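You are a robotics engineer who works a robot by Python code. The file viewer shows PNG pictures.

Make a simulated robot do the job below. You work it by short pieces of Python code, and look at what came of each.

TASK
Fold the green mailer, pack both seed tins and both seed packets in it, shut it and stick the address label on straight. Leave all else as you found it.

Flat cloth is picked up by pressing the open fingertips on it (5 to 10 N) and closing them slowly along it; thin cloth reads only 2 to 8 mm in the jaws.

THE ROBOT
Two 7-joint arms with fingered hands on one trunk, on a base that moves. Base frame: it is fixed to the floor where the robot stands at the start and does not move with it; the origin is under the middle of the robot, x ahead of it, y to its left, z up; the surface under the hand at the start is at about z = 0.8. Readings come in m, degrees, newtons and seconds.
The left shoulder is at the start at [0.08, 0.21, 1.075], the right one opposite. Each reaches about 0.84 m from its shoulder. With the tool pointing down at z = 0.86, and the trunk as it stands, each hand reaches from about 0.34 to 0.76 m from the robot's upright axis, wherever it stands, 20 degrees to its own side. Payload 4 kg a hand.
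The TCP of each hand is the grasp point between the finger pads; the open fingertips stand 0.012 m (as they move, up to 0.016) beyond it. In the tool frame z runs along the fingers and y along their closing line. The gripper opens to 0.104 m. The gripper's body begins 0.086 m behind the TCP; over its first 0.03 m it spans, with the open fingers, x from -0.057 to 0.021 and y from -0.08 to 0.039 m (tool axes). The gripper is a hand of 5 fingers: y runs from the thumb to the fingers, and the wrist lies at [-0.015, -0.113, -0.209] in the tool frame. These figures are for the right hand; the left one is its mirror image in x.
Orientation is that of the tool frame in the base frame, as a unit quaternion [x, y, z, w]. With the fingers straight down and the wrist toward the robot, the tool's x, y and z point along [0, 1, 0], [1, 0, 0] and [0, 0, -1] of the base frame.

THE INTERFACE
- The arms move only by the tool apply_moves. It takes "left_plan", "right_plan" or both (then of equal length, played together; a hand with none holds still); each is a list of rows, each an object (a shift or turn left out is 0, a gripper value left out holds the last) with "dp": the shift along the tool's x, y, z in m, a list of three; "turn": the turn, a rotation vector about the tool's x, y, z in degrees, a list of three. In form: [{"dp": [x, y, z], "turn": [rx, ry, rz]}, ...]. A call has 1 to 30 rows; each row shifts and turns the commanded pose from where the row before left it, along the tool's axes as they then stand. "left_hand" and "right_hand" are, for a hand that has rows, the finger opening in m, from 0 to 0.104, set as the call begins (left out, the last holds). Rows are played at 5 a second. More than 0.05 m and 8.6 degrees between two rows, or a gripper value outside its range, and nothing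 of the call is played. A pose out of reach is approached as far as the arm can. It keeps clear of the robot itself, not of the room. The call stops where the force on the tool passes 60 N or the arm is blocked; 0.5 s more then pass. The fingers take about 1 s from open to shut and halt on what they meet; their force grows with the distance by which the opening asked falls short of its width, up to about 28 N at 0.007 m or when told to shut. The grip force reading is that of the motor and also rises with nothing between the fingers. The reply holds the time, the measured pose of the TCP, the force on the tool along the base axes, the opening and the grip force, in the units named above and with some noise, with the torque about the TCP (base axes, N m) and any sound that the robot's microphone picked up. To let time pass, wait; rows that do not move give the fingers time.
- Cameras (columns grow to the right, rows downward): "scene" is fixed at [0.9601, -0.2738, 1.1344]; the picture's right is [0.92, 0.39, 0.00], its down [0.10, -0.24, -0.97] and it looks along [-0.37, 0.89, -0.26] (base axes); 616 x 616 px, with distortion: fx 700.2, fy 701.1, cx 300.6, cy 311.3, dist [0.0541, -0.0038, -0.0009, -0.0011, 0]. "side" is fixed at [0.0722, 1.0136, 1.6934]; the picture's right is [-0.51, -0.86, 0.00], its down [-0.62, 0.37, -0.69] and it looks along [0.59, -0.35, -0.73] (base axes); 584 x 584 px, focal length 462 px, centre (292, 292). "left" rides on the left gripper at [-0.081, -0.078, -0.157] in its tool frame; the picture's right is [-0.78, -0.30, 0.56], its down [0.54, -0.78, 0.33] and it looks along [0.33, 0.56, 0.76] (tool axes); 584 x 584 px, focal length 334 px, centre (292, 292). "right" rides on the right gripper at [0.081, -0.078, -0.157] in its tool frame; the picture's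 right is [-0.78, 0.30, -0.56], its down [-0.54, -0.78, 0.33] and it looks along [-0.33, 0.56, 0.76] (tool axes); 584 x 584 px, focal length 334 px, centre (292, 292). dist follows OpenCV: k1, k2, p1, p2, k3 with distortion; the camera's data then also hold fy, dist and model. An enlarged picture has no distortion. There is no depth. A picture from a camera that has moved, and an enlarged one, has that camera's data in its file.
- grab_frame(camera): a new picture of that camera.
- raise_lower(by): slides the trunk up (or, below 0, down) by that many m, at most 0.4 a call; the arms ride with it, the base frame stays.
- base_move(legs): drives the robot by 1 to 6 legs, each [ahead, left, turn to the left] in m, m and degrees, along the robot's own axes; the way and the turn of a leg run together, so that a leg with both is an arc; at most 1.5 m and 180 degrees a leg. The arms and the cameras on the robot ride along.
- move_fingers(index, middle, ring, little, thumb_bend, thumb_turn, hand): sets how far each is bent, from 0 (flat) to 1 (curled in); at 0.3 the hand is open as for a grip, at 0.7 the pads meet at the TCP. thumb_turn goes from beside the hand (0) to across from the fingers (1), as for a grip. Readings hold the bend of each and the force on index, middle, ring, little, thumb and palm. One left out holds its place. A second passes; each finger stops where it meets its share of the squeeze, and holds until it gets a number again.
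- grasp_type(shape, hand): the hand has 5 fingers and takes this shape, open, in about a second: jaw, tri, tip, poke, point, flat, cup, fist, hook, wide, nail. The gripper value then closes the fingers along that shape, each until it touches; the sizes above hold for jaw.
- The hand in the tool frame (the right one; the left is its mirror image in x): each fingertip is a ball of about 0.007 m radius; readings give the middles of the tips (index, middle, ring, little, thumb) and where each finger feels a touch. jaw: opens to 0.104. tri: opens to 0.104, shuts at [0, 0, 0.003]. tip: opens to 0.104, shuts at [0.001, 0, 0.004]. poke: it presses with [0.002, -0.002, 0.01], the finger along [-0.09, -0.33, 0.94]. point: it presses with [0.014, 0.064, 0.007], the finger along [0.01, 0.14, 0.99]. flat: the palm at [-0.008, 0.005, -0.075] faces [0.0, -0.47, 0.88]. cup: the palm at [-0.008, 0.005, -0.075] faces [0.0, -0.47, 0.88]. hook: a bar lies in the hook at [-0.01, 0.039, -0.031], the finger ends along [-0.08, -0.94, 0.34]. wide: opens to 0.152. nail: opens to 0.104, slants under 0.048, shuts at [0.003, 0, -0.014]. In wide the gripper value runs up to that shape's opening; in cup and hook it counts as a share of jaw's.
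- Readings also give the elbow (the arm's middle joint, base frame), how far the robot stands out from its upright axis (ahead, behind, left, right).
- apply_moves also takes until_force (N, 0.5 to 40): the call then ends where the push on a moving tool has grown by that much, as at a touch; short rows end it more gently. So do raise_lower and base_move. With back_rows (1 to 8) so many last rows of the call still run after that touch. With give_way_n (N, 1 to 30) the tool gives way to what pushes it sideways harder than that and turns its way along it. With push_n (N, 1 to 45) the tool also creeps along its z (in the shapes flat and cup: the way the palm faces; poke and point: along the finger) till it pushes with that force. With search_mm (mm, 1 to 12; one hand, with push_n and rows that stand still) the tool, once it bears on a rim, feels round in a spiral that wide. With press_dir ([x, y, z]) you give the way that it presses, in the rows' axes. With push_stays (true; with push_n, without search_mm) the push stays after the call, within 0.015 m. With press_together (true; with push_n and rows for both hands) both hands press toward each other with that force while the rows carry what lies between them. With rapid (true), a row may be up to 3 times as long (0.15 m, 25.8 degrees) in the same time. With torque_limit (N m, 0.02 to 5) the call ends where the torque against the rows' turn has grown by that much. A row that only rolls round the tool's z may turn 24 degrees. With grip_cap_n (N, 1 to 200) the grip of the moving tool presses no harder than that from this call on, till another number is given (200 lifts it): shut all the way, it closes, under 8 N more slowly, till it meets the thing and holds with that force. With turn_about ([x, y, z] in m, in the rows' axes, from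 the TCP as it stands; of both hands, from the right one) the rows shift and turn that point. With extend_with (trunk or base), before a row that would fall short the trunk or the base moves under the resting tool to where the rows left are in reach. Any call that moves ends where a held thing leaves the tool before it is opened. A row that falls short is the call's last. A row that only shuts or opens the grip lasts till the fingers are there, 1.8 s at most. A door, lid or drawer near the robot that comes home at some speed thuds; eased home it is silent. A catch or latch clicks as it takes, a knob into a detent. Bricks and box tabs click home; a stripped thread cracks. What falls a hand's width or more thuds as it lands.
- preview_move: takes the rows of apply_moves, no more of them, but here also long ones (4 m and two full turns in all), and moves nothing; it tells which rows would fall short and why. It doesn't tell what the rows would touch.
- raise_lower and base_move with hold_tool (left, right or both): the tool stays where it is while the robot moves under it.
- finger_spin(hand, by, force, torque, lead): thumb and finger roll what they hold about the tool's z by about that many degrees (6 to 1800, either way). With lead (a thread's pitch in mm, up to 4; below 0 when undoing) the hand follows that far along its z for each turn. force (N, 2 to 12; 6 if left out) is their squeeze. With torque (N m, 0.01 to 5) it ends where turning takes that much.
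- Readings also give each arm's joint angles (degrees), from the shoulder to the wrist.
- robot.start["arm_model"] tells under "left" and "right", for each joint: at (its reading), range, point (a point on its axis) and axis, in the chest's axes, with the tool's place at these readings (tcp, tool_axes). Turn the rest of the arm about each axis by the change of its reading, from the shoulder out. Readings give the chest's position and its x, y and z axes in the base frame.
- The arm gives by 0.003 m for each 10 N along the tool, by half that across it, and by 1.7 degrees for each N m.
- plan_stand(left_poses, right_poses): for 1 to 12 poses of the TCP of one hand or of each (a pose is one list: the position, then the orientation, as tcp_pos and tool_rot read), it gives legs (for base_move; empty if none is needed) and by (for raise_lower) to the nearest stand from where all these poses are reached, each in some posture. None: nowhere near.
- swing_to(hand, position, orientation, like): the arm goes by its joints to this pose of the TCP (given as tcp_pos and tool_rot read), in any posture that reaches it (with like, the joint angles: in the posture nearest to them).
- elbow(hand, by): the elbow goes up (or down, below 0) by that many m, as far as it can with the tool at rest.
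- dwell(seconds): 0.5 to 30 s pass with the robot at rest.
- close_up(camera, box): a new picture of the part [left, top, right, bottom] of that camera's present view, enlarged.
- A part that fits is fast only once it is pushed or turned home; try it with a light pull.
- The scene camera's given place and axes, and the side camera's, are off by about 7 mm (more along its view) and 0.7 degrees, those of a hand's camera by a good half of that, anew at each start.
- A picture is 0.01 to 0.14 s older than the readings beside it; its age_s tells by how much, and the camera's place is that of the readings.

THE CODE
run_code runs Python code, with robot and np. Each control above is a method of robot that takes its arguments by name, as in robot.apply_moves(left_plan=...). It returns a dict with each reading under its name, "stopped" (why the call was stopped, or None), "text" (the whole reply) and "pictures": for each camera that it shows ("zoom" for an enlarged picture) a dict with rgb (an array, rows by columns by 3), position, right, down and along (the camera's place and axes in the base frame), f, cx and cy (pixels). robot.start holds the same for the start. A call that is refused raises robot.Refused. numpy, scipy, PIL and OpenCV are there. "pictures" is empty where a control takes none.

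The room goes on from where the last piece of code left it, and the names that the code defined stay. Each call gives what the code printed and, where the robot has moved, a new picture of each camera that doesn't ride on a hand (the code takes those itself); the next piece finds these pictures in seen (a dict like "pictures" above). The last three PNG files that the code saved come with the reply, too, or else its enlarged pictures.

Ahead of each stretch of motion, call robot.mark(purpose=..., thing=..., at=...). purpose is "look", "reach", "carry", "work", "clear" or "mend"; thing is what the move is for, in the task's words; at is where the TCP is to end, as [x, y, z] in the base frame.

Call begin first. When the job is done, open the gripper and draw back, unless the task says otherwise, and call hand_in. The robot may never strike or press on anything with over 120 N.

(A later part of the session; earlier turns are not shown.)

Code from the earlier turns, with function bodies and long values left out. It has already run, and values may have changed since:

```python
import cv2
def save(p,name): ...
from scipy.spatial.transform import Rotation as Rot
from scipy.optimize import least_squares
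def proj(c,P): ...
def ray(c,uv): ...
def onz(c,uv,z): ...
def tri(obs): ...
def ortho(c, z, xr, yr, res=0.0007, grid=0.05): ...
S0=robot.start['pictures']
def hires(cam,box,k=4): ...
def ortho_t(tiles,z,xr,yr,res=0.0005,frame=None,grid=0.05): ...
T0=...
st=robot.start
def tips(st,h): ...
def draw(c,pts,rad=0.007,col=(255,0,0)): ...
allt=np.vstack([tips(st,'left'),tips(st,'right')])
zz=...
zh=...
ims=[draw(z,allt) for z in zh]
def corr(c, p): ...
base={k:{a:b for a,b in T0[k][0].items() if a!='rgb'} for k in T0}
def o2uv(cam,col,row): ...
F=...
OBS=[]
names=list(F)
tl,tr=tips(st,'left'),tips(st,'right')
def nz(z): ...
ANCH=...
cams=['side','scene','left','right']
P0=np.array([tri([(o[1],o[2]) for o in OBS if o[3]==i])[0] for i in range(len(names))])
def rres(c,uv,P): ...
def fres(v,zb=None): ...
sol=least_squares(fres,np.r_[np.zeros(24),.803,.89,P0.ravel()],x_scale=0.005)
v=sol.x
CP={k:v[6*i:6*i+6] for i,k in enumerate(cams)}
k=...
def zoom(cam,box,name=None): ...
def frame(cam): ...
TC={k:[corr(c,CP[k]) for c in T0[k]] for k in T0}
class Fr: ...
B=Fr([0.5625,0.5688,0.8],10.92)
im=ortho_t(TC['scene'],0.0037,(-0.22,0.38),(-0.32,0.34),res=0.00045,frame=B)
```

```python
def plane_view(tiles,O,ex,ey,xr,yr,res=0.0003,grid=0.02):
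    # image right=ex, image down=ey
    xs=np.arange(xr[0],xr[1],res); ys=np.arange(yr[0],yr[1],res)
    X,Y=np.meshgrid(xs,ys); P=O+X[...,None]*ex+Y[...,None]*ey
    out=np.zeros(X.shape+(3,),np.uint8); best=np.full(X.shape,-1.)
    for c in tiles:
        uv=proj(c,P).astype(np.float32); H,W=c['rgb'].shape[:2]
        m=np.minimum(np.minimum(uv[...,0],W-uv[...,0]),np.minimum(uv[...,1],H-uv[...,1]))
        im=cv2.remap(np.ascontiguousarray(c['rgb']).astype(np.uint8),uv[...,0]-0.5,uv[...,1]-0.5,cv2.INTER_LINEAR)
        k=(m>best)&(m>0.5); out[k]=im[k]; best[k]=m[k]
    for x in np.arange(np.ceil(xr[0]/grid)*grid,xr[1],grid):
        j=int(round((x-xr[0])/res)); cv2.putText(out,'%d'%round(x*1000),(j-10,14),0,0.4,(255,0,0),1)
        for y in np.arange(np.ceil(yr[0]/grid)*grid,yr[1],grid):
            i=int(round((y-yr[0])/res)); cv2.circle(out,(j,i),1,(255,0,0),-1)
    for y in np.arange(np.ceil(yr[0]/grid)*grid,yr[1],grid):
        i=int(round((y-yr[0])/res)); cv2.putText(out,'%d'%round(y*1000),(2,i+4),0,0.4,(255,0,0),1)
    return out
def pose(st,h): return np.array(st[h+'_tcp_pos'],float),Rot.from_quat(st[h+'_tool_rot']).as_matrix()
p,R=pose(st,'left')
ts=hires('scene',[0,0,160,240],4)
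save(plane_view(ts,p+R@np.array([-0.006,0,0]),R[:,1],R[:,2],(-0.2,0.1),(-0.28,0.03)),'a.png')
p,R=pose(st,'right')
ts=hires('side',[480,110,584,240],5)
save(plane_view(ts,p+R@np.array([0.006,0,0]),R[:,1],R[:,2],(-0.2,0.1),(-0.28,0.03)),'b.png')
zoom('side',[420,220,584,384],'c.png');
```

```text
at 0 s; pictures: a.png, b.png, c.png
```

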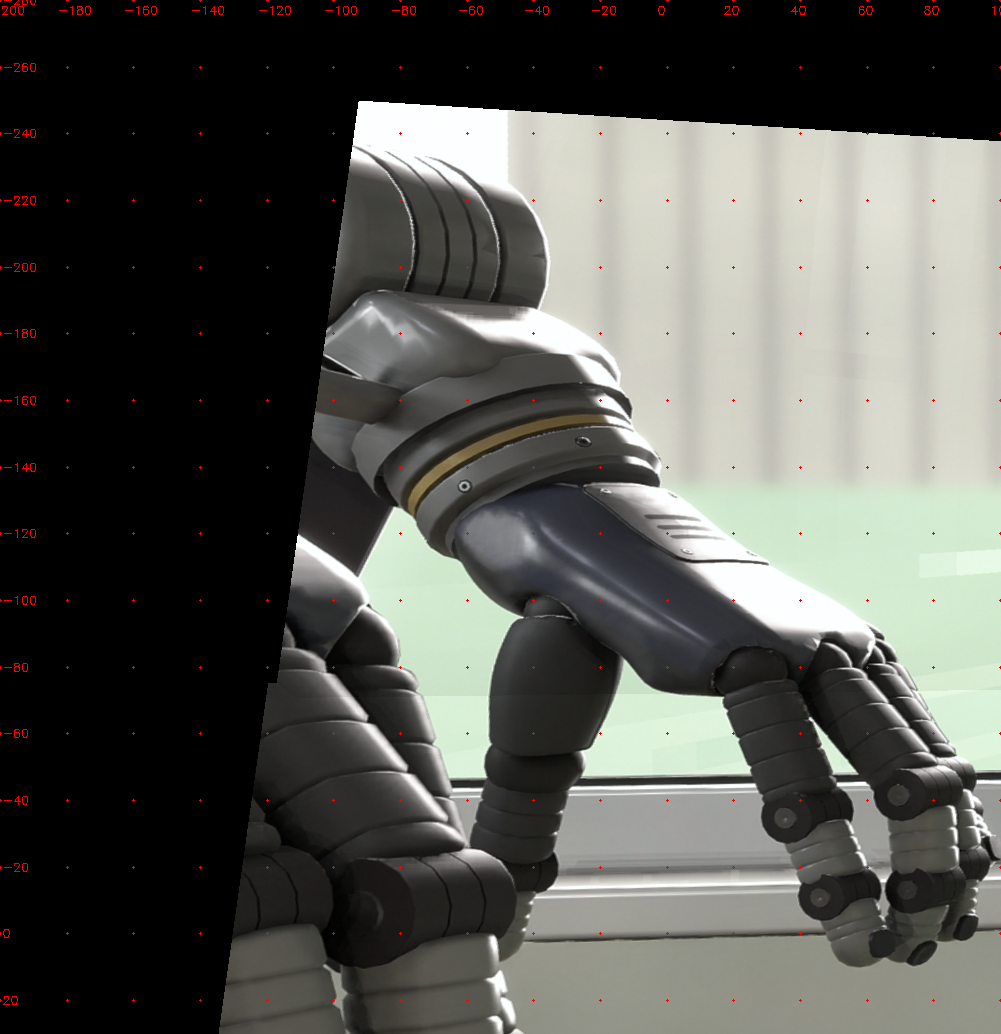

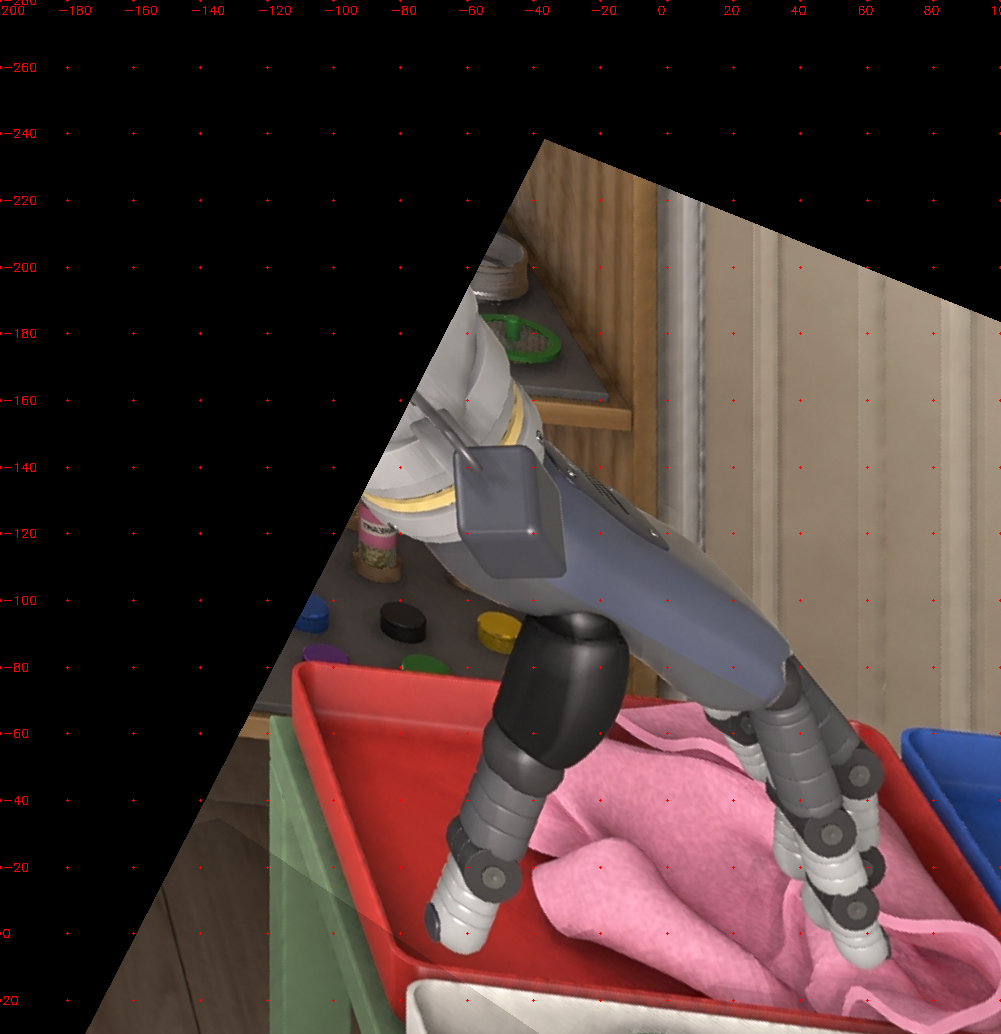

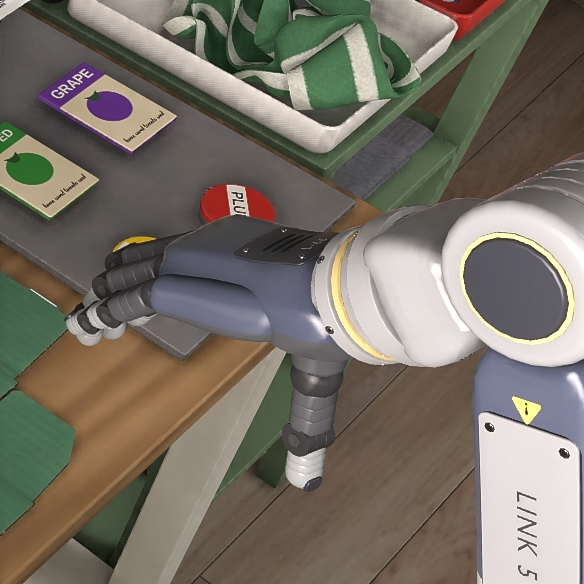

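```python
ims=[zoom('scene',[100,185,150,235])['rgb'],zoom('scene',[10,240,70,300])['rgb']]
ims2=[cv2.resize(zoom('side',[530,200,565,235])['rgb'],(616,616)),cv2.resize(zoom('left',[310,440,370,500])['rgb'],(616,616))]
save(np.vstack([np.hstack(ims),np.hstack(ims2)]),'a.png')
zoom('side',[400,300,584,484+100-100],'b.png')
AM=robot.start['arm_model']
def fk(h,q,links=False):
    m=AM[h]; R=np.eye(3); t=np.zeros(3); pts=[];axs=[]
    for i in range(7):
        a=np.array(m['axis'][i]); a=a/np.linalg.norm(a); p=np.array(m['point'][i])
        pts.append(R@p+t); axs.append(R@a)
        Ri=Rot.from_rotvec(a*np.radians(q[i]-m['at'][i])).as_matrix()
        t=t+R@(p-Ri@p); R=R@Ri
    T=np.array(m['tool_axes']).T
    out=(R@np.array(m['tcp'])+t,R@T)
    return out+(np.array(pts),np.array(axs)) if links else out
def ik(h,p,R,q0,w=0.0,it=80):
    lo,hi=np.array(AM[h]['range']).T; q=np.clip(np.array(q0,float),lo+1,hi-1); mid=(lo+hi)/2; half=(hi-lo)/2
    for k in range(it):
        pp,RR,pts,axs=fk(h,q,True)
        e=np.r_[p-pp,0.2*Rot.from_matrix(R@RR.T).as_rotvec()]
        J=np.vstack([np.cross(axs,pp-pts).T,0.2*axs.T])
        Jp=J.T@np.linalg.inv(J@J.T+1e-4*np.eye(6))
        dq=Jp@e
        if w and k<it-10:
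            s=(q-mid)/half; dq+=(np.eye(7)-np.linalg.pinv(J)@J)@(-w*s**5)
        n=np.abs(dq).max()
        if n>0.3: dq*=0.3/n
        q=np.clip(q+np.degrees(dq),lo,hi)
        if not w and np.linalg.norm(e)<1e-4: break
    return q,float(np.linalg.norm(e)),float(np.minimum(q-lo,hi-q).min())
print(fk('right',AM['right']['at']))
for h in('left','right'): print(fk(h,np.zeros(7),True))
print(B.inv([0,0,0.8]))
```

```text
(array([ 0.5545,  0.0943, -0.0185]), array([[-0.0005,  1.    ,  0.0036],
       [ 1.    ,  0.0005,  0.0026],
       [ 0.0026,  0.0036, -1.    ]]))
(array([ 0.044 ,  0.1945, -0.8348]), array([[-0.0001,  0.8   , -0.6   ],
       [ 1.    ,  0.0013,  0.0015],
       [ 0.0019, -0.5999, -0.8   ]]), array([[ 0.0773,  0.2078,  0.0707],
       [ 0.0774,  0.2079,  0.0007],
       [ 0.0776,  0.2081, -0.0893],
       [ 0.0582,  0.2085, -0.2994],
       [ 0.0784,  0.2087, -0.3953],
       [ 0.0788,  0.2091, -0.5993],
       [ 0.0789,  0.2093, -0.6693]]), array([[-0.0023, -0.0019,  1.    ],
       [ 0.    , -1.    , -0.0019],
       [-0.0024, -0.0019,  1.    ],
       [ 0.    , -1.    , -0.0019],
       [-0.0024, -0.002 ,  1.    ],
       [ 0.    , -1.    , -0.0019],
       [-0.0024, -0.002 ,  1.    ]]))
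(array([ 0.0442, -0.1956, -0.8356]), array([[-0.    ,  0.8   , -0.6   ],
       [ 1.    ,  0.0012,  0.0015],
       [ 0.0019, -0.6   , -0.8   ]]), array([[ 0.0773, -0.2122,  0.0699],
       [ 0.0775, -0.2121, -0.0001],
       [ 0.0776, -0.2119, -0.0901],
       [ 0.0582, -0.2115, -0.3001],
       [ 0.0784, -0.2114, -0.396 ],
       [ 0.0789, -0.211 , -0.6001],
       [ 0.0791, -0.2109, -0.6701]]), array([[ 0.0023,  0.0019, -1.    ],
       [ 0.0001, -1.    , -0.0019],
       [ 0.0024,  0.0018, -1.    ],
       [ 0.0001, -1.    , -0.0018],
       [ 0.0023,  0.0018, -1.    ],
       [ 0.0001, -1.    , -0.0018],
       [ 0.0023,  0.0018, -1.    ]]))
[-0.6601 -0.4519  0.    ]
at 0 s; pictures: a.png, b.png
```

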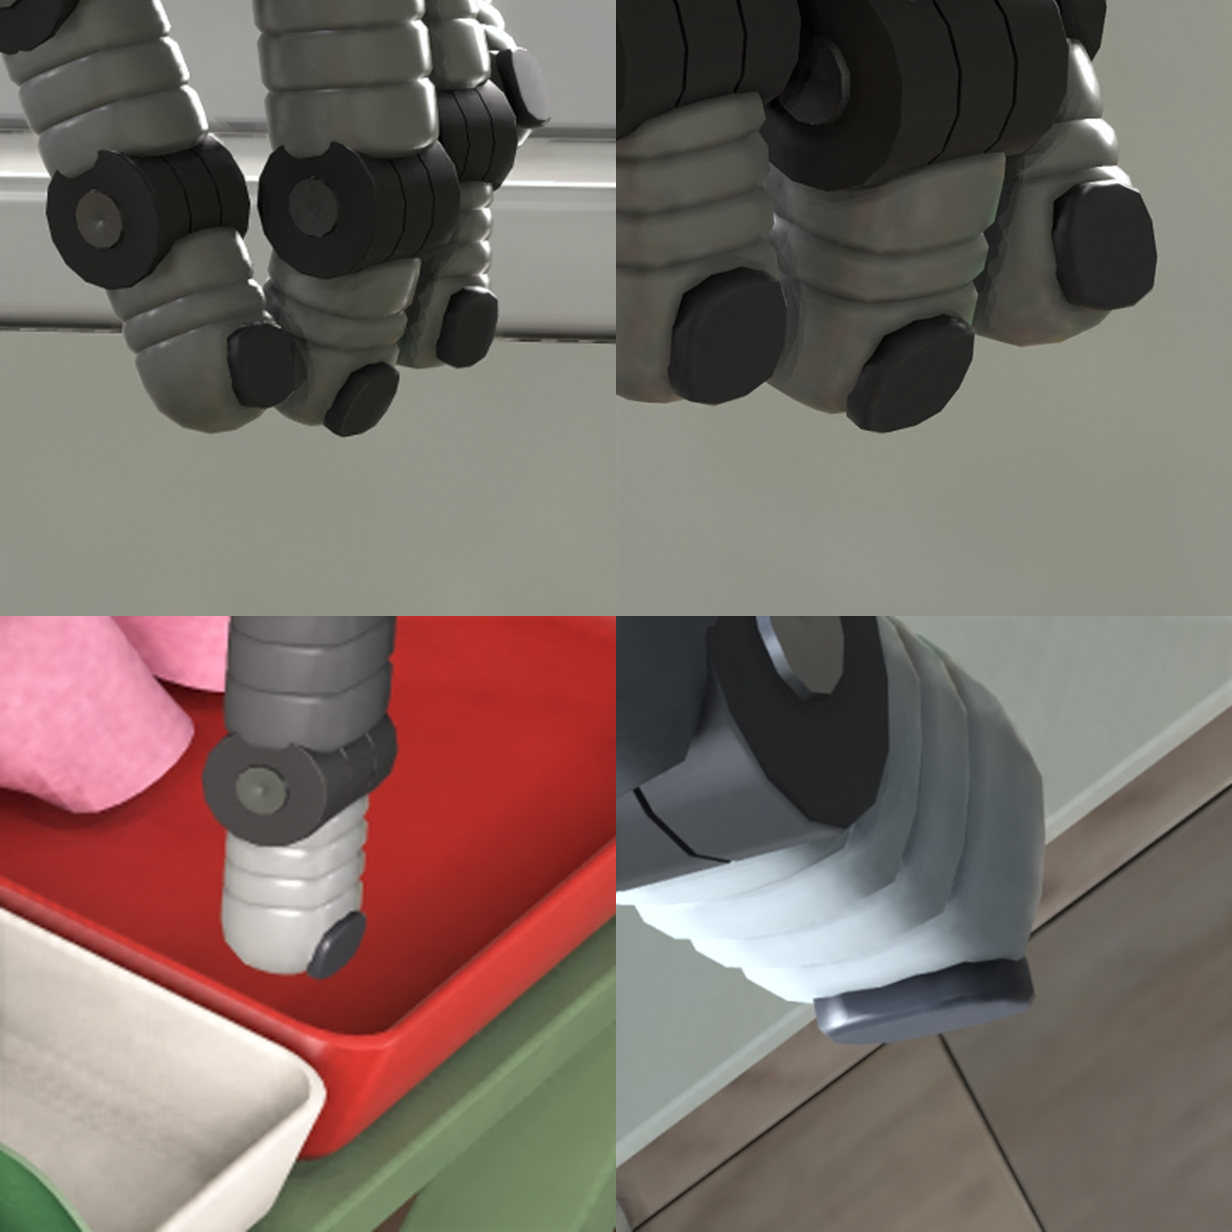

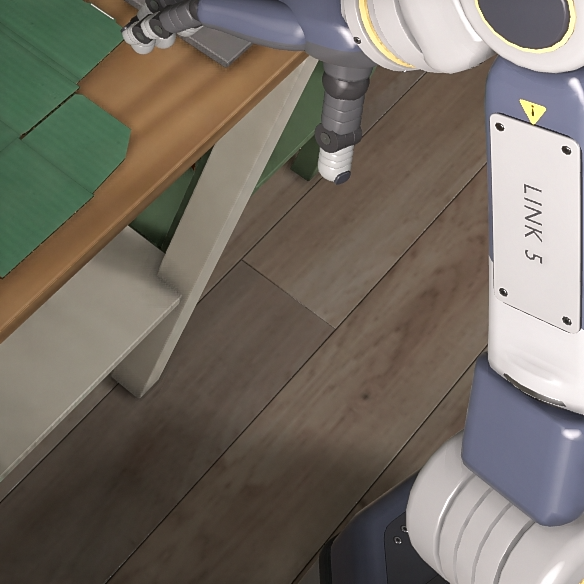

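```python
def Rz(a): return Rot.from_euler('z',a,degrees=True).as_matrix()
def Ry(a): return Rot.from_euler('y',a,degrees=True).as_matrix()
def Rx(a): return Rot.from_euler('x',a,degrees=True).as_matrix()
RD=np.array([[0,1,0],[1,0,0],[0,0,-1.]])
def ori(yaw=0,tilt=0,roll=0):
    # tool down, y ahead; tilt: z swings toward y heading; roll about the heading axis; yaw about vertical
    return Rz(yaw)@Ry(-tilt)@Rx(roll)@RD
def zy(z,y):
    z=np.array(z,float);z/=np.linalg.norm(z);y=np.array(y,float);y-=z*(y@z);y/=np.linalg.norm(y);return np.stack([np.cross(y,z),y,z],1)
PT=np.array([0.014,0.101,-0.026])
def at(tip,R,off): return np.array(tip)-R@off
HB=np.array([0.074,0,0.002])
def rotback(p,R,a): Q=Ry(-a); return HB+Q@(np.array(p)-HB),Q@R
RA=zy([0,1,0],[0,0,-1])
KR={'A0':([0.2,-0.105,0.055],RA),'A45':rotback([0.2,-0.105,0.03],RA,45),'A110':rotback([0.2,-0.105,0.03],RA,110),
 'b0':(at([-0.125,-0.05,-0.012],ori(50,54),PT),ori(50,54)),'b1':(at([-0.055,-0.05,0.05],ori(50,30),PT),ori(50,30)),
 'ear':(at([0.09,-0.165,0.04],ori(80,0),PT),ori(80,0)),'ear2':(at([-0.03,-0.09,0.04],ori(70,0),PT),ori(70,0)),
 'e0':(at([-0.055,-0.22,-0.012],ori(20,54),PT),ori(20,54)),'e2':([-0.015,-0.18,0.125],ori(90)),'f':([-0.015,-0.115,0.03],ori(90)),
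 'tin':([0.045,-0.336,0.015],ori(0)),'pk':([0.165,-0.457,0.015],ori(90)),'in':([0.05,0.05,0.015],ori(20)),'lab':([0.26,-0.41,0.085],ori(0,60))}
KL={'H0':([0.06,0,0.012],ori(-20)),'H1':([-0.06,0,0.005],ori(-20)),'H2':([0.0,0,0.012],ori(-20,25)),'H4':([0.01,0.05,0.012],ori(-40)),
 'e2':([-0.015,0.18,0.125],ori(-90)),'f':([-0.015,0.115,0.03],ori(-90))}
QN={'right':np.array([-10,45,-20,80,0,-60,0.]),'left':np.array([10,45,-20,80,0,-60,0.])}
rng=np.random.default_rng(0)
def bestik(h,p,R,n=4):
    best=None
    for i in range(n):
        q,e,m=ik(h,p,R,QN[h]+(rng.normal(0,35,7) if i else 0),w=0.3,it=60)
        sc=m if e<0.002 else -e*1000
        if best is None or sc>best[0]: best=(sc,q)
    return best
for D in (0.38,0.43):
  for zs in (1.15,1.25):
    ch=np.array([-0.045-D,0.0,zs-0.8]); out=[]
    for h,K in (('right',KR),('left',KL)):
        for n,(p,R) in K.items():
            sc,q=bestik(h,np.array(p)-ch,R); out.append('%s:%d'%(n,sc))
    print(D,zs,' '.join(out))
print(onz(corr(S0['side'],CP['side']),(493,505),0.25),onz(corr(S0['side'],CP['side']),(503,470),0.25),B.inv(onz(corr(S0['side'],CP['side']),(445,425),0.0)))
```

```text
0.38 1.15 A0:24 A45:39 A110:37 b0:33 b1:32 ear:31 ear2:14 e0:35 e2:33 f:40 tin:29 pk:-233 in:36 lab:58 H0:38 H1:29 H2:32 H4:31 e2:32 f:39
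0.38 1.25 A0:-88 A45:38 A110:32 b0:24 b1:42 ear:32 ear2:18 e0:40 e2:37 f:43 tin:47 pk:-296 in:50 lab:34 H0:52 H1:43 H2:49 H4:49 e2:35 f:35
0.43 1.15 A0:-125 A45:35 A110:43 b0:37 b1:38 ear:29 ear2:36 e0:45 e2:31 f:44 tin:36 pk:-334 in:37 lab:43 H0:38 H1:31 H2:39 H4:44 e2:31 f:39
0.43 1.25 A0:-227 A45:45 A110:38 b0:40 b1:50 ear:35 ear2:24 e0:37 e2:46 f:37 tin:49 pk:-383 in:57 lab:11 H0:55 H1:50 H2:56 H4:60 e2:34 f:43
[0.1848 0.2576 0.25  ] [0.2434 0.1498 0.25  ] [-0.1425 -0.4937 -0.8   ]
at 0 s; pictures: none, as the robot has not moved
```

```python
def leg_to(st,xy,hd):
    x,y,h=st['robot x, y, heading']; d=Rz(-h)[:2,:2]@(np.array(xy)-[x,y]); th=np.radians(hd-h)
    V=np.eye(2) if abs(th)<1e-4 else np.array([[np.sin(th),-(1-np.cos(th))],[1-np.cos(th),np.sin(th)]])/th
    a=np.linalg.solve(V,d); return [float(a[0]),float(a[1]),float(hd-h)]
robot.mark(purpose='reach',thing='green mailer',at=B([-0.06,0,0.012]).tolist())
r=robot.raise_lower(by=0.075)
lg=leg_to(r,B([-0.547,-0.04,0])[:2],B.deg); print(lg)
r=robot.base_move(legs=[lg]); st=r
print(r['text'])
x,y,h=r['robot x, y, heading']; print(B.inv([x,y,0.8]),h-B.deg)
```

```text
[0.0743854394101669, 0.42096209168288656, 11.12]
time: 4.9
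left_tcp_pos: [0.2861, 0.954, 1.1147]
left_tool_rot: [0.635, 0.773, -0.002, 0.001]
left_contact_force: [-0.1, 0.9, -0.2]
left_wrist_torque: [0.01, -0.01, -0.03]
left_width: 0.1037
left_gripper_force: 0.1
left_shape: jaw
left_bend: [0.3, 0.3, 0.3, 0.3, 0.3, 0.97]
left_finger forces: [0.1, 0.1, 0.0, 0.0, 0.1, 0.0]
left_fingertips: [[-0.0063, 0.0582, 0.0025], [0.011, 0.0589, 0.0038], [0.0279, 0.0601, -0.0007], [0.0426, 0.0573, -0.0191], [0.0004, -0.0593, 0.0024]]
left_joint angles: [84.3, 75.6, -28.1, 101.0, 78.7, -115.4, 1.1]
left_elbow: [0.0322, 0.9395, 1.0582]
right_tcp_pos: [0.5613, 0.6408, 1.1275]
right_tool_rot: [0.634, 0.774, -0.001, 0.0]
right_contact_force: [-0.1, -0.2, -0.9]
right_wrist_torque: [-0.02, 0.0, 0.04]
right_width: 0.1034
right_gripper_force: 0.0
right_shape: jaw
right_bend: [0.3, 0.3, 0.3, 0.3, 0.3, 0.97]
right_finger forces: [0.0, 0.0, 0.1, 0.0, 0.0, 0.0]
right_fingertips: [[0.0065, 0.0585, 0.0026], [-0.0109, 0.0593, 0.0041], [-0.0276, 0.0592, 0.0005], [-0.0431, 0.0567, -0.0191], [-0.0007, -0.0586, 0.0025]]
right_joint angles: [-27.4, 84.7, -21.7, 59.0, 1.2, -111.7, 36.4]
right_elbow: [0.3888, 0.4257, 1.1024]
trunk travel left (down, up): [-0.525, 0.315]
robot x, y, heading: [0.0312, 0.4321, 11.2]
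stands out: [0.635, 0.27, 0.559, 0.294]
chest position: [0.0345, 0.4385, 1.1498]
chest axes: [[0.9809, 0.1945, -0.0024], [-0.1945, 0.9809, -0.0025], [0.0019, 0.0029, 1.0]]
[-0.5476 -0.0336  0.    ] 0.27999999999999936
at 5 s; pictures: scene, side
```

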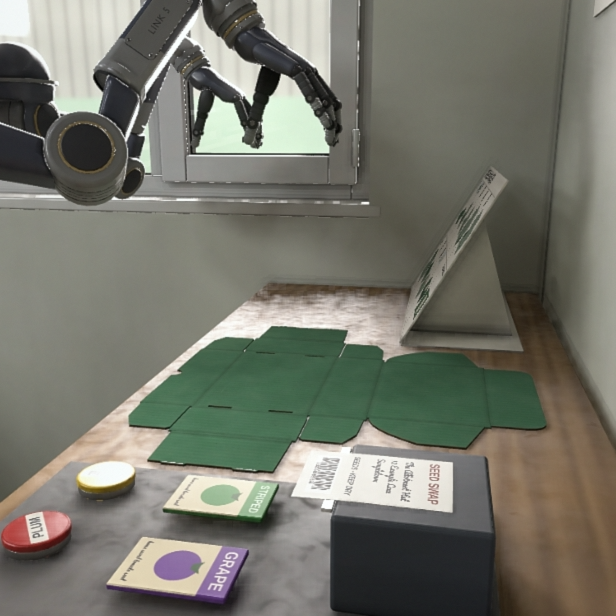

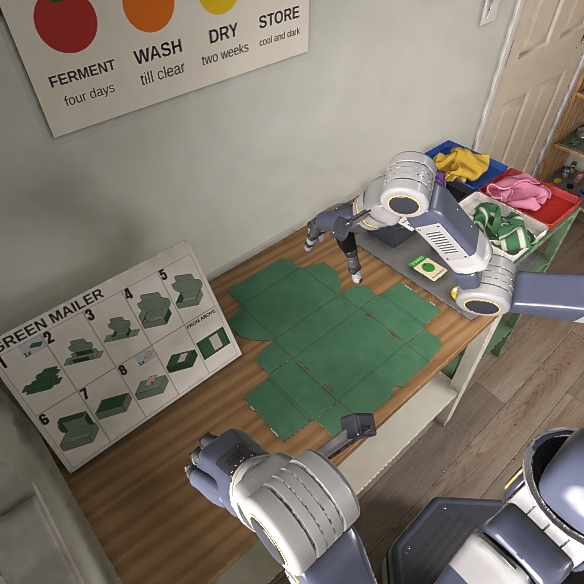

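```python
from scipy.spatial.transform import Slerp
from scipy.interpolate import CubicSpline, PchipInterpolator
def poseB(st,h,F=None):
    F=F or B; p,R=pose(st,h); return F.inv(p),F.R.T@R
def tipsB(st,h,F=None): return (F or B).inv(tips(st,h))
def rows_from(P0,poses):
    rows=[];p,R=P0
    for q,S in poses:
        rows.append({'dp':(R.T@(q-p)).tolist(),'turn':np.degrees(Rot.from_matrix(R.T@S).as_rotvec()).tolist()}); p,R=q,S
    return rows
def path(way,step=0.035,ang=7.5,n=None,off=None,smooth=True,ease=True):
    """way: list of (p,R); returns evenly timed poses after the first; off: tool point that is interpolated"""
    off=np.zeros(3) if off is None else np.array(off)
    P=np.array([np.array(p)+R@off for p,R in way]); T=np.array([p for p,R in way],float); Rs=Rot.from_matrix([R for p,R in way])
    seg=[max(np.linalg.norm(P[i+1]-P[i])/step,np.linalg.norm(T[i+1]-T[i])/0.045,np.degrees((Rs[i].inv()*Rs[i+1]).magnitude())/ang,1e-3) for i in range(len(way)-1)]
    t=np.r_[0,np.cumsum(seg)]
    f=PchipInterpolator(t,P) if smooth and len(way)>2 else (lambda s:np.array([np.interp(s,t,P[:,k]) for k in range(3)]).T)
    sl=Slerp(t,Rs); N=n or int(np.ceil(t[-1]*1.05+(1 if ease else 0)))
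    while True:
        w=np.ones(N)
        if ease and N>3: w[0]=0.6; w[-1]=0.45
        s=np.minimum(np.cumsum(w)/w.sum()*t[-1],t[-1])
        RR=sl(s).as_matrix(); PP=f(s); out=[(PP[i]-RR[i]@off,RR[i]) for i in range(N)]
        rw=rows_from((T[0],way[0][1]),out)
        if max(np.linalg.norm(r['dp']) for r in rw)<0.0495 and max(np.linalg.norm(r['turn']) for r in rw)<8.55: return out
        if n: raise ValueError('too few rows')
        N+=1
def show(st,hs=('left','right'),F=None):
    F=F or B
    print('t',st['time'],'stopped',st['stopped'])
    for h in hs:
        p,R=poseB(st,h,F)
        print(' ',h,'p',p,'z',R[:,2].round(2),'y',R[:,1].round(2),'F',(F.R.T@np.array(st[h+'_contact_force'])).round(1),'w',st[h+'_width'],'ff',st[h+'_finger forces'],'\n     q',st[h+'_joint angles'],'elb',F.inv(st[h+'_elbow']).round(3))
    ex=[l for l in st['text'].split('\n') if not any(l.startswith(k) for k in ('time','left_','right_','trunk travel','robot x','stands out','chest'))]
    if ex: print('  >>',ex)
p,R=pose(st,'right')
ts=hires('scene',[150,0,370,170],5)
save(plane_view(ts,p+R@np.array([-0.01,0,0]),R[:,1],R[:,2],(-0.2,0.1),(-0.28,0.03)),'a.png')
zoom('side',[290,140,450,300],'b.png')
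show(st)
```

```text
t 4.9 stopped None
  left p [-0.1984  0.4306  0.3147] z [-0. -0. -1.] y [ 1.  0. -0.] F [ 0.1  0.9 -0.2] w 0.1037 ff [0.1, 0.1, 0.0, 0.0, 0.1, 0.0] 
     q [84.3, 75.6, -28.1, 101.0, 78.7, -115.4, 1.1] elb [-0.45   0.464  0.258]
  right p [0.0125 0.0709 0.3275] z [-0. -0. -1.] y [ 1.    0.01 -0.  ] F [-0.1 -0.2 -0.9] w 0.1034 ff [0.0, 0.0, 0.1, 0.0, 0.0, 0.0] 
     q [-27.4, 84.7, -21.7, 59.0, 1.2, -111.7, 36.4] elb [-0.198 -0.108  0.302]
at 5 s; pictures: a.png, b.png
```

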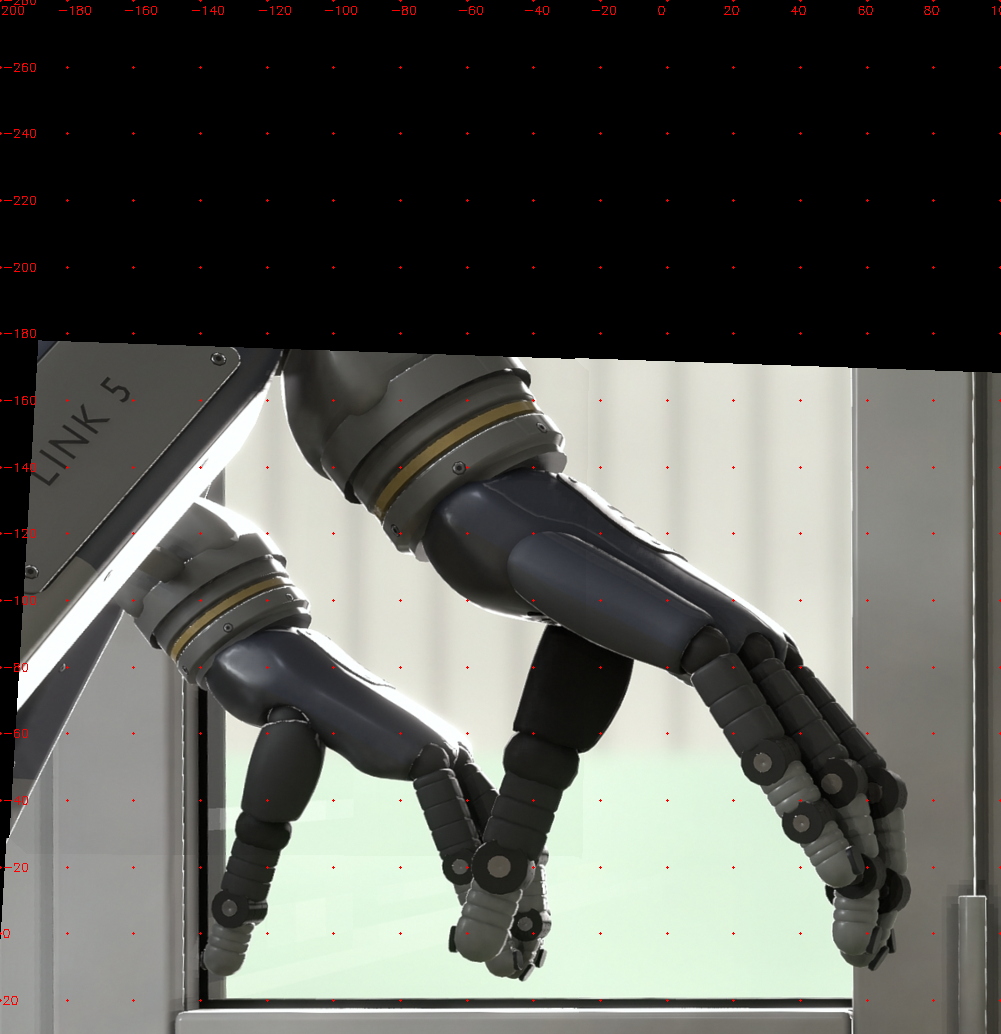

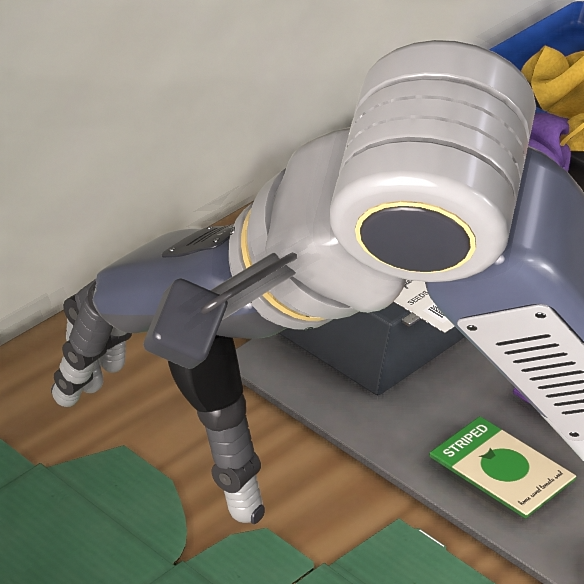

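```python
POKE={'left':np.array([-0.002,-0.002,0.010]),'right':np.array([0.002,-0.002,0.010])}
PKC={'left':np.array([-0.0014,0.0003,0.0034]),'right':np.array([0.0014,0.0003,0.0034])}
RL=ori(-20)
wl=[poseB(st,'left'),(at([-0.085,0.08,0.13],RL,PKC['left']),ori(-15)),(at([-0.063,0,0.018],RL,PKC['left']),RL)]
wr=[poseB(st,'right'),(np.array([0.04,-0.16,0.22]),Rot.from_matrix(ori(0)).__mul__(Rot.from_rotvec(0.6*(Rot.from_matrix(ori(0)).inv()*Rot.from_matrix(RA)).as_rotvec())).as_matrix()),(np.array([0.072,-0.215,0.075]),RA)]
pl=path(wl,n=18);pr=path(wr,n=18)
r=robot.preview_move(left_plan=rows_from(wl[0],pl),right_plan=rows_from(wr[0],pr)); print(r['text'])
print({k:v for k,v in r.items() if k!='text'})
```

```text
every row is in reach
left fingertips at the last pose, as now bent (base frame): [[0.557, 0.542, 0.819], [0.561, 0.558, 0.818], [0.564, 0.575, 0.822], [0.564, 0.59, 0.841], [0.443, 0.566, 0.82]]
right fingertips at the last pose, as now bent (base frame): [[0.678, 0.374, 0.819], [0.661, 0.371, 0.818], [0.645, 0.364, 0.818], [0.634, 0.343, 0.82], [0.672, 0.371, 0.936]]
{'stopped': None, 'every row is in reach': '', 'left fingertips at the last pose, as now bent (base frame)': [[0.557, 0.542, 0.819], [0.561, 0.558, 0.818], [0.564, 0.575, 0.822], [0.564, 0.59, 0.841], [0.443, 0.566, 0.82]], 'right fingertips at the last pose, as now bent (base frame)': [[0.678, 0.374, 0.819], [0.661, 0.371, 0.818], [0.645, 0.364, 0.818], [0.634, 0.343, 0.82], [0.672, 0.371, 0.936]], 'pictures': {}}
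at 5 s; pictures: scene, side
```

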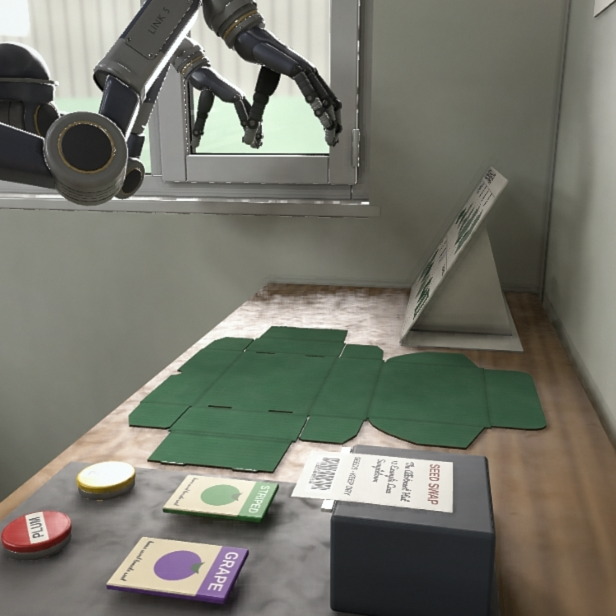

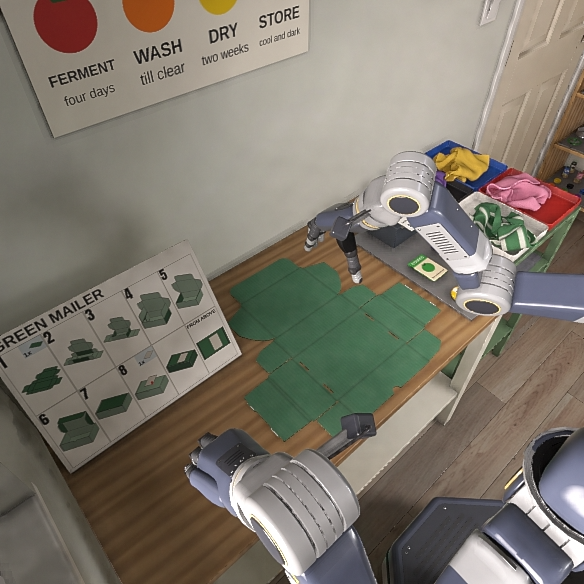

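```python
CMD={}
def go(left=None,right=None,F=None,quiet=False,**kw):
    """left/right: lists of (p,R) in the table frame, starting after CMD[hand]"""
    global st
    a={}
    for h,pp in (('left',left),('right',right)):
        if pp is not None: a[h+'_plan']=rows_from(CMD[h],pp)
    st=robot.apply_moves(**a,**kw)
    for h,pp in (('left',left),('right',right)):
        if pp is not None:
            CMD[h]=pp[-1] if not (st['stopped'] or 'push_n' in kw or 'give_way_n' in kw) else poseB(st,h)
    if not quiet: show(st,[h for h,pp in (('left',left),('right',right)) if pp is not None])
    return st
def prev(left=None,right=None):
    a={}
    for h,pp in (('left',left),('right',right)):
        if pp is not None: a[h+'_plan']=rows_from(CMD[h],pp)
    t=robot.preview_move(**a)['text']; t='\n'.join(l for l in t.split('\n') if 'fingertips at' not in l); print(t); return 'every row is in reach' in t
def mark(purpose,thing,p): robot.mark(purpose=purpose,thing=thing,at=[round(float(x),4) for x in B(p)])
CMD['left']=wl[0];CMD['right']=wr[0]
mark('reach','green mailer',pl[-1][0])
st=robot.grasp_type(shape='poke',hand='left')
print(st['left_fingertips'],st['left_bend'])
go(pl,pr,right_hand=0.05)
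print(tipsB(st,'left'),tipsB(st,'right'),st['right_fingertips'],st['right_bend'])
zoom('scene',[60,200,420,560],'a.png');
```

```text
[[-0.0008, 0.0068, 0.0051], [0.0087, -0.004, -0.0451], [0.0245, -0.0071, -0.0522], [0.0395, -0.009, -0.0572], [-0.0103, 0.0012, -0.0393]] [0.66, 0.92, 0.93, 0.93, 1.0, 0.96]
t 11.2 stopped None
  left p [-0.0614  0.      0.0232] z [ 0.  0. -1.] y [ 0.94 -0.34  0.  ] F [-0.4 -0.4  0.5] w 0.0002 ff [0.1, 0.0, 0.0, 0.0, 0.1, 0.0] 
     q [32.6, 59.4, -91.6, 102.1, 31.1, -70.5, 52.2] elb [-0.263  0.336  0.199]
  right p [ 0.071  -0.217   0.0761] z [-0.  1.  0.] y [-0.  0. -1.] F [-0.5  0.2  0.3] w 0.0504 ff [0.0, 0.1, 0.0, 0.0, 0.0, 0.0] 
     q [27.1, 62.1, -30.5, 27.2, 78.4, -98.2, 78.5] elb [-0.24  -0.367  0.194]
  >> ["left joints allow a turn about the tool's z of: [200.0, -130.0]", "right joints allow a turn about the tool's z of: [10.0, -120.0]"]
[[-0.0632 -0.0019  0.0201]
 [-0.0615  0.0097  0.0702]
 [-0.0593  0.0262  0.0787]
 [-0.0562  0.0376  0.0844]
 [-0.0671 -0.0046  0.064 ]] [[ 0.0765 -0.2127  0.0442]
 [ 0.0603 -0.2129  0.043 ]
 [ 0.044  -0.2166  0.0424]
 [ 0.0284 -0.2296  0.0421]
 [ 0.0711 -0.2139  0.1086]] [[0.0056, 0.0319, 0.0043], [-0.0106, 0.0331, 0.0041], [-0.0269, 0.0337, 0.0004], [-0.0425, 0.0341, -0.0126], [0.0001, -0.0325, 0.0031]] [0.51, 0.5, 0.51, 0.51, 0.5, 1.0]
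at 11 s; pictures: scene, side, a.png
```

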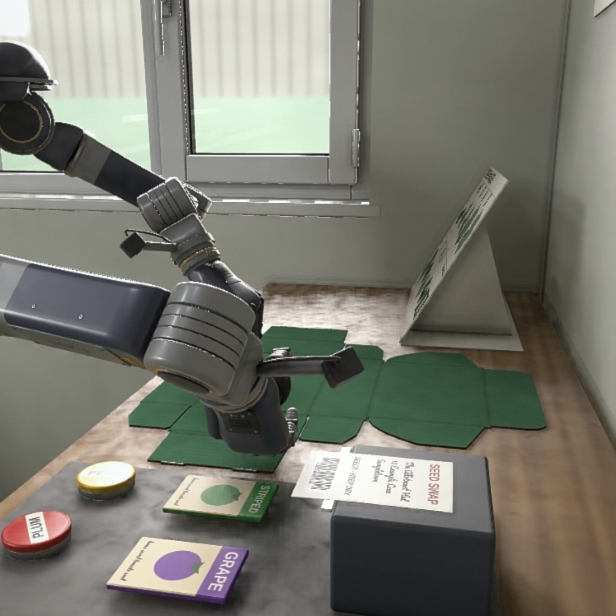

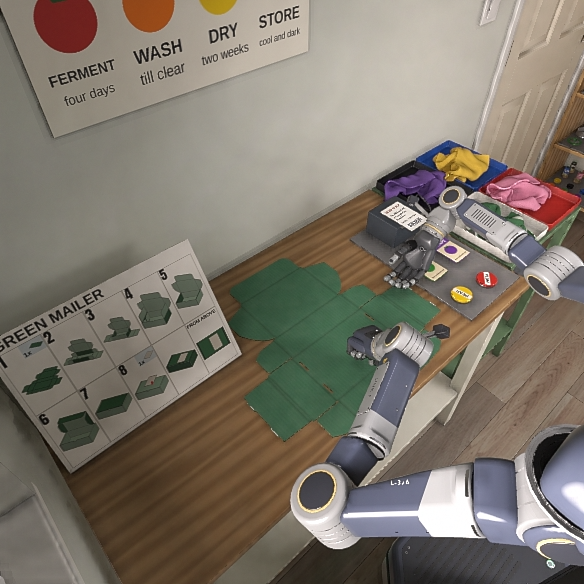

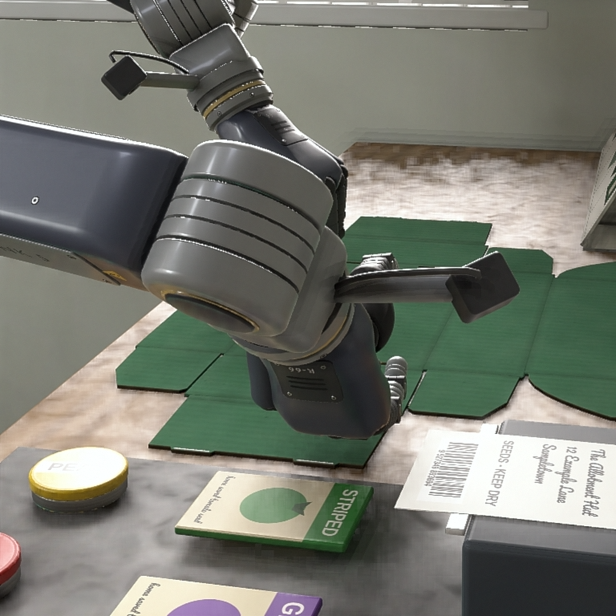

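```python
PKC={'left':np.array([-0.0008,0.0068,0.0051]),'right':np.array([0.0008,0.0068,0.0051])}
def line(h,d,n,R=None):
    p,S=CMD[h]; return [(p+np.array(d)*(i+1)/n,S) for i in range(n)]
mark('reach','green mailer',CMD['left'][0]+[0,0,-0.01])
go(line('left',[0,0.0015,-0.014],5),until_force=3)
print(tipsB(st,'left')[0])
save(np.hstack([frame('left')['rgb'],frame('right')['rgb']]),'a.png')
```

```text
t 12.8 stopped stopped in row 5 (left hand): the force on the tool changed by as much as was asked; the commanded pose now lies on the row's line, as far along as the tool got
  left p [-0.062  -0.      0.0135] z [ 0. -0. -1.] y [ 0.94 -0.34  0.  ] F [0.4 0.  2.7] w 0.0002 ff [3.1, 0.0, 0.0, 0.1, 0.0, 0.0] 
     q [33.0, 59.0, -93.1, 101.3, 30.2, -68.9, 52.7] elb [-0.263  0.339  0.199]
  >> ["left joints allow a turn about the tool's z of: [190.0, -130.0]", "stopped in row 5 (left hand): the force on the tool changed by as much as was asked; the commanded pose now lies on the row's line, as far along as the tool got"]
[-0.0625 -0.002   0.011 ]
at 13 s; pictures: scene, side, a.png
```

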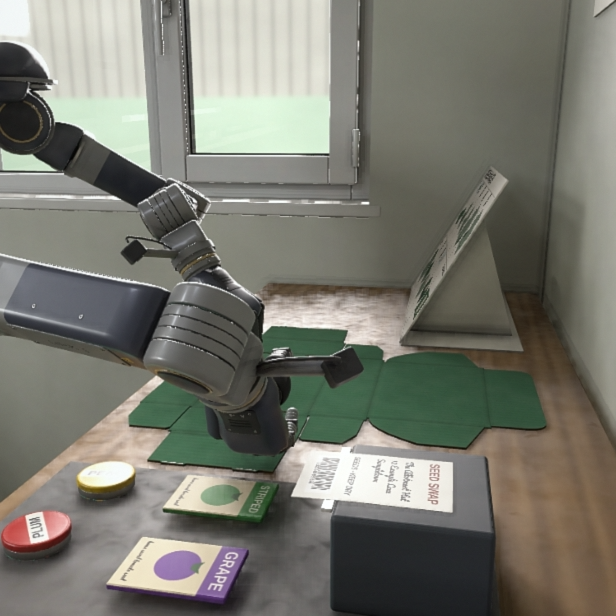

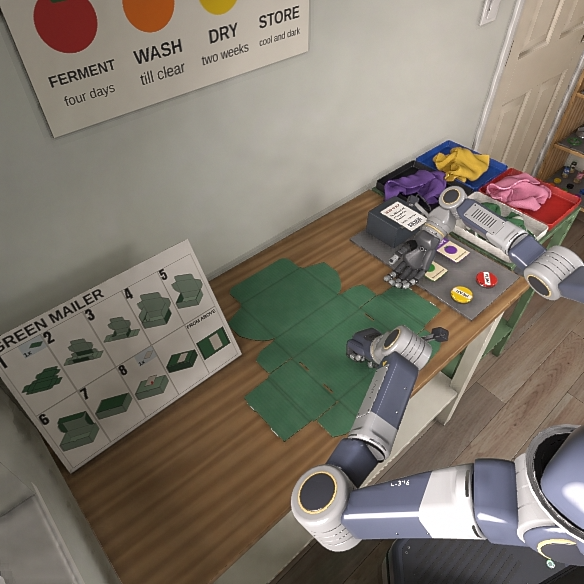

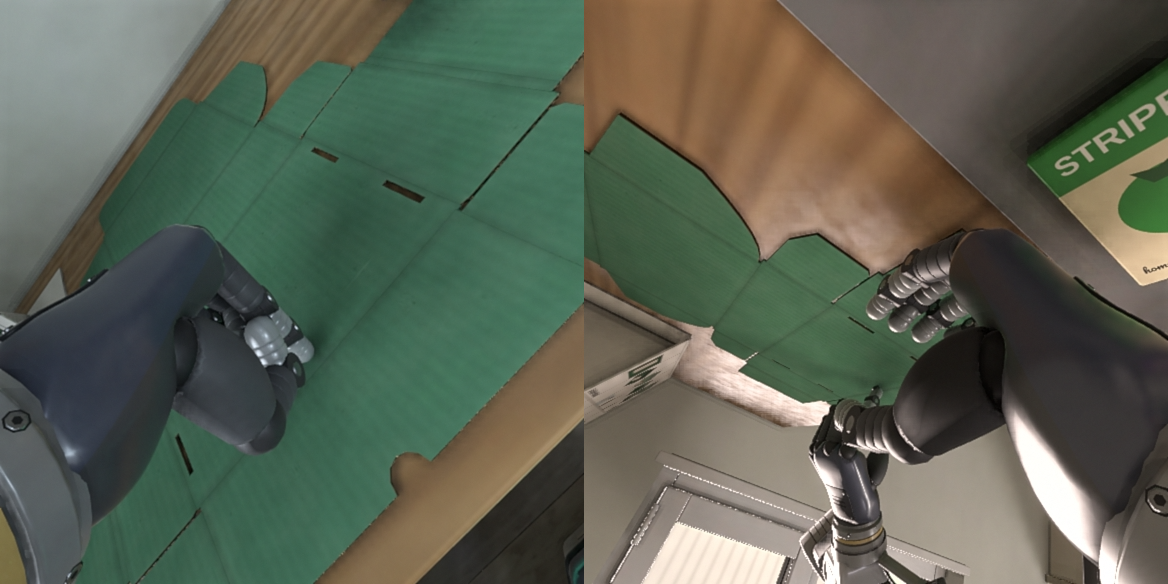

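```python
p0,R0=CMD['left']
mark('work','green mailer',p0+[-0.127,0,0])
go(path([(p0,R0),(p0+[-0.100,0.001,0],R0)],step=0.016),push_n=3.5)
print(tipsB(st,'left')[0])
def top(F,z=0.0037,xr=(-0.22,0.38),yr=(-0.32,0.32),res=0.0006,cam='side',box=(200,200,500,500),k=4):
    return ortho_t(hires(cam,list(box),k),z,xr,yr,res=res,frame=F)
save(top(Fr(B([-0.1,0,0]),B.deg)),'a.png')
```

```text
t 14.9 stopped None
  left p [-0.1633  0.003   0.0156] z [ 0.  0. -1.] y [ 0.94 -0.34  0.  ] F [ 0.  -0.3  0.3] w 0.0002 ff [0.1, 0.1, 0.1, 0.0, 0.0, 0.0] 
     q [40.0, 51.6, -103.6, 119.5, 17.9, -80.0, 61.4] elb [-0.297  0.347  0.17 ]
  >> ["left joints allow a turn about the tool's z of: [230.0, -40.0]"]
[-0.1638  0.001   0.0131]
at 15 s; pictures: scene, side, a.png
```

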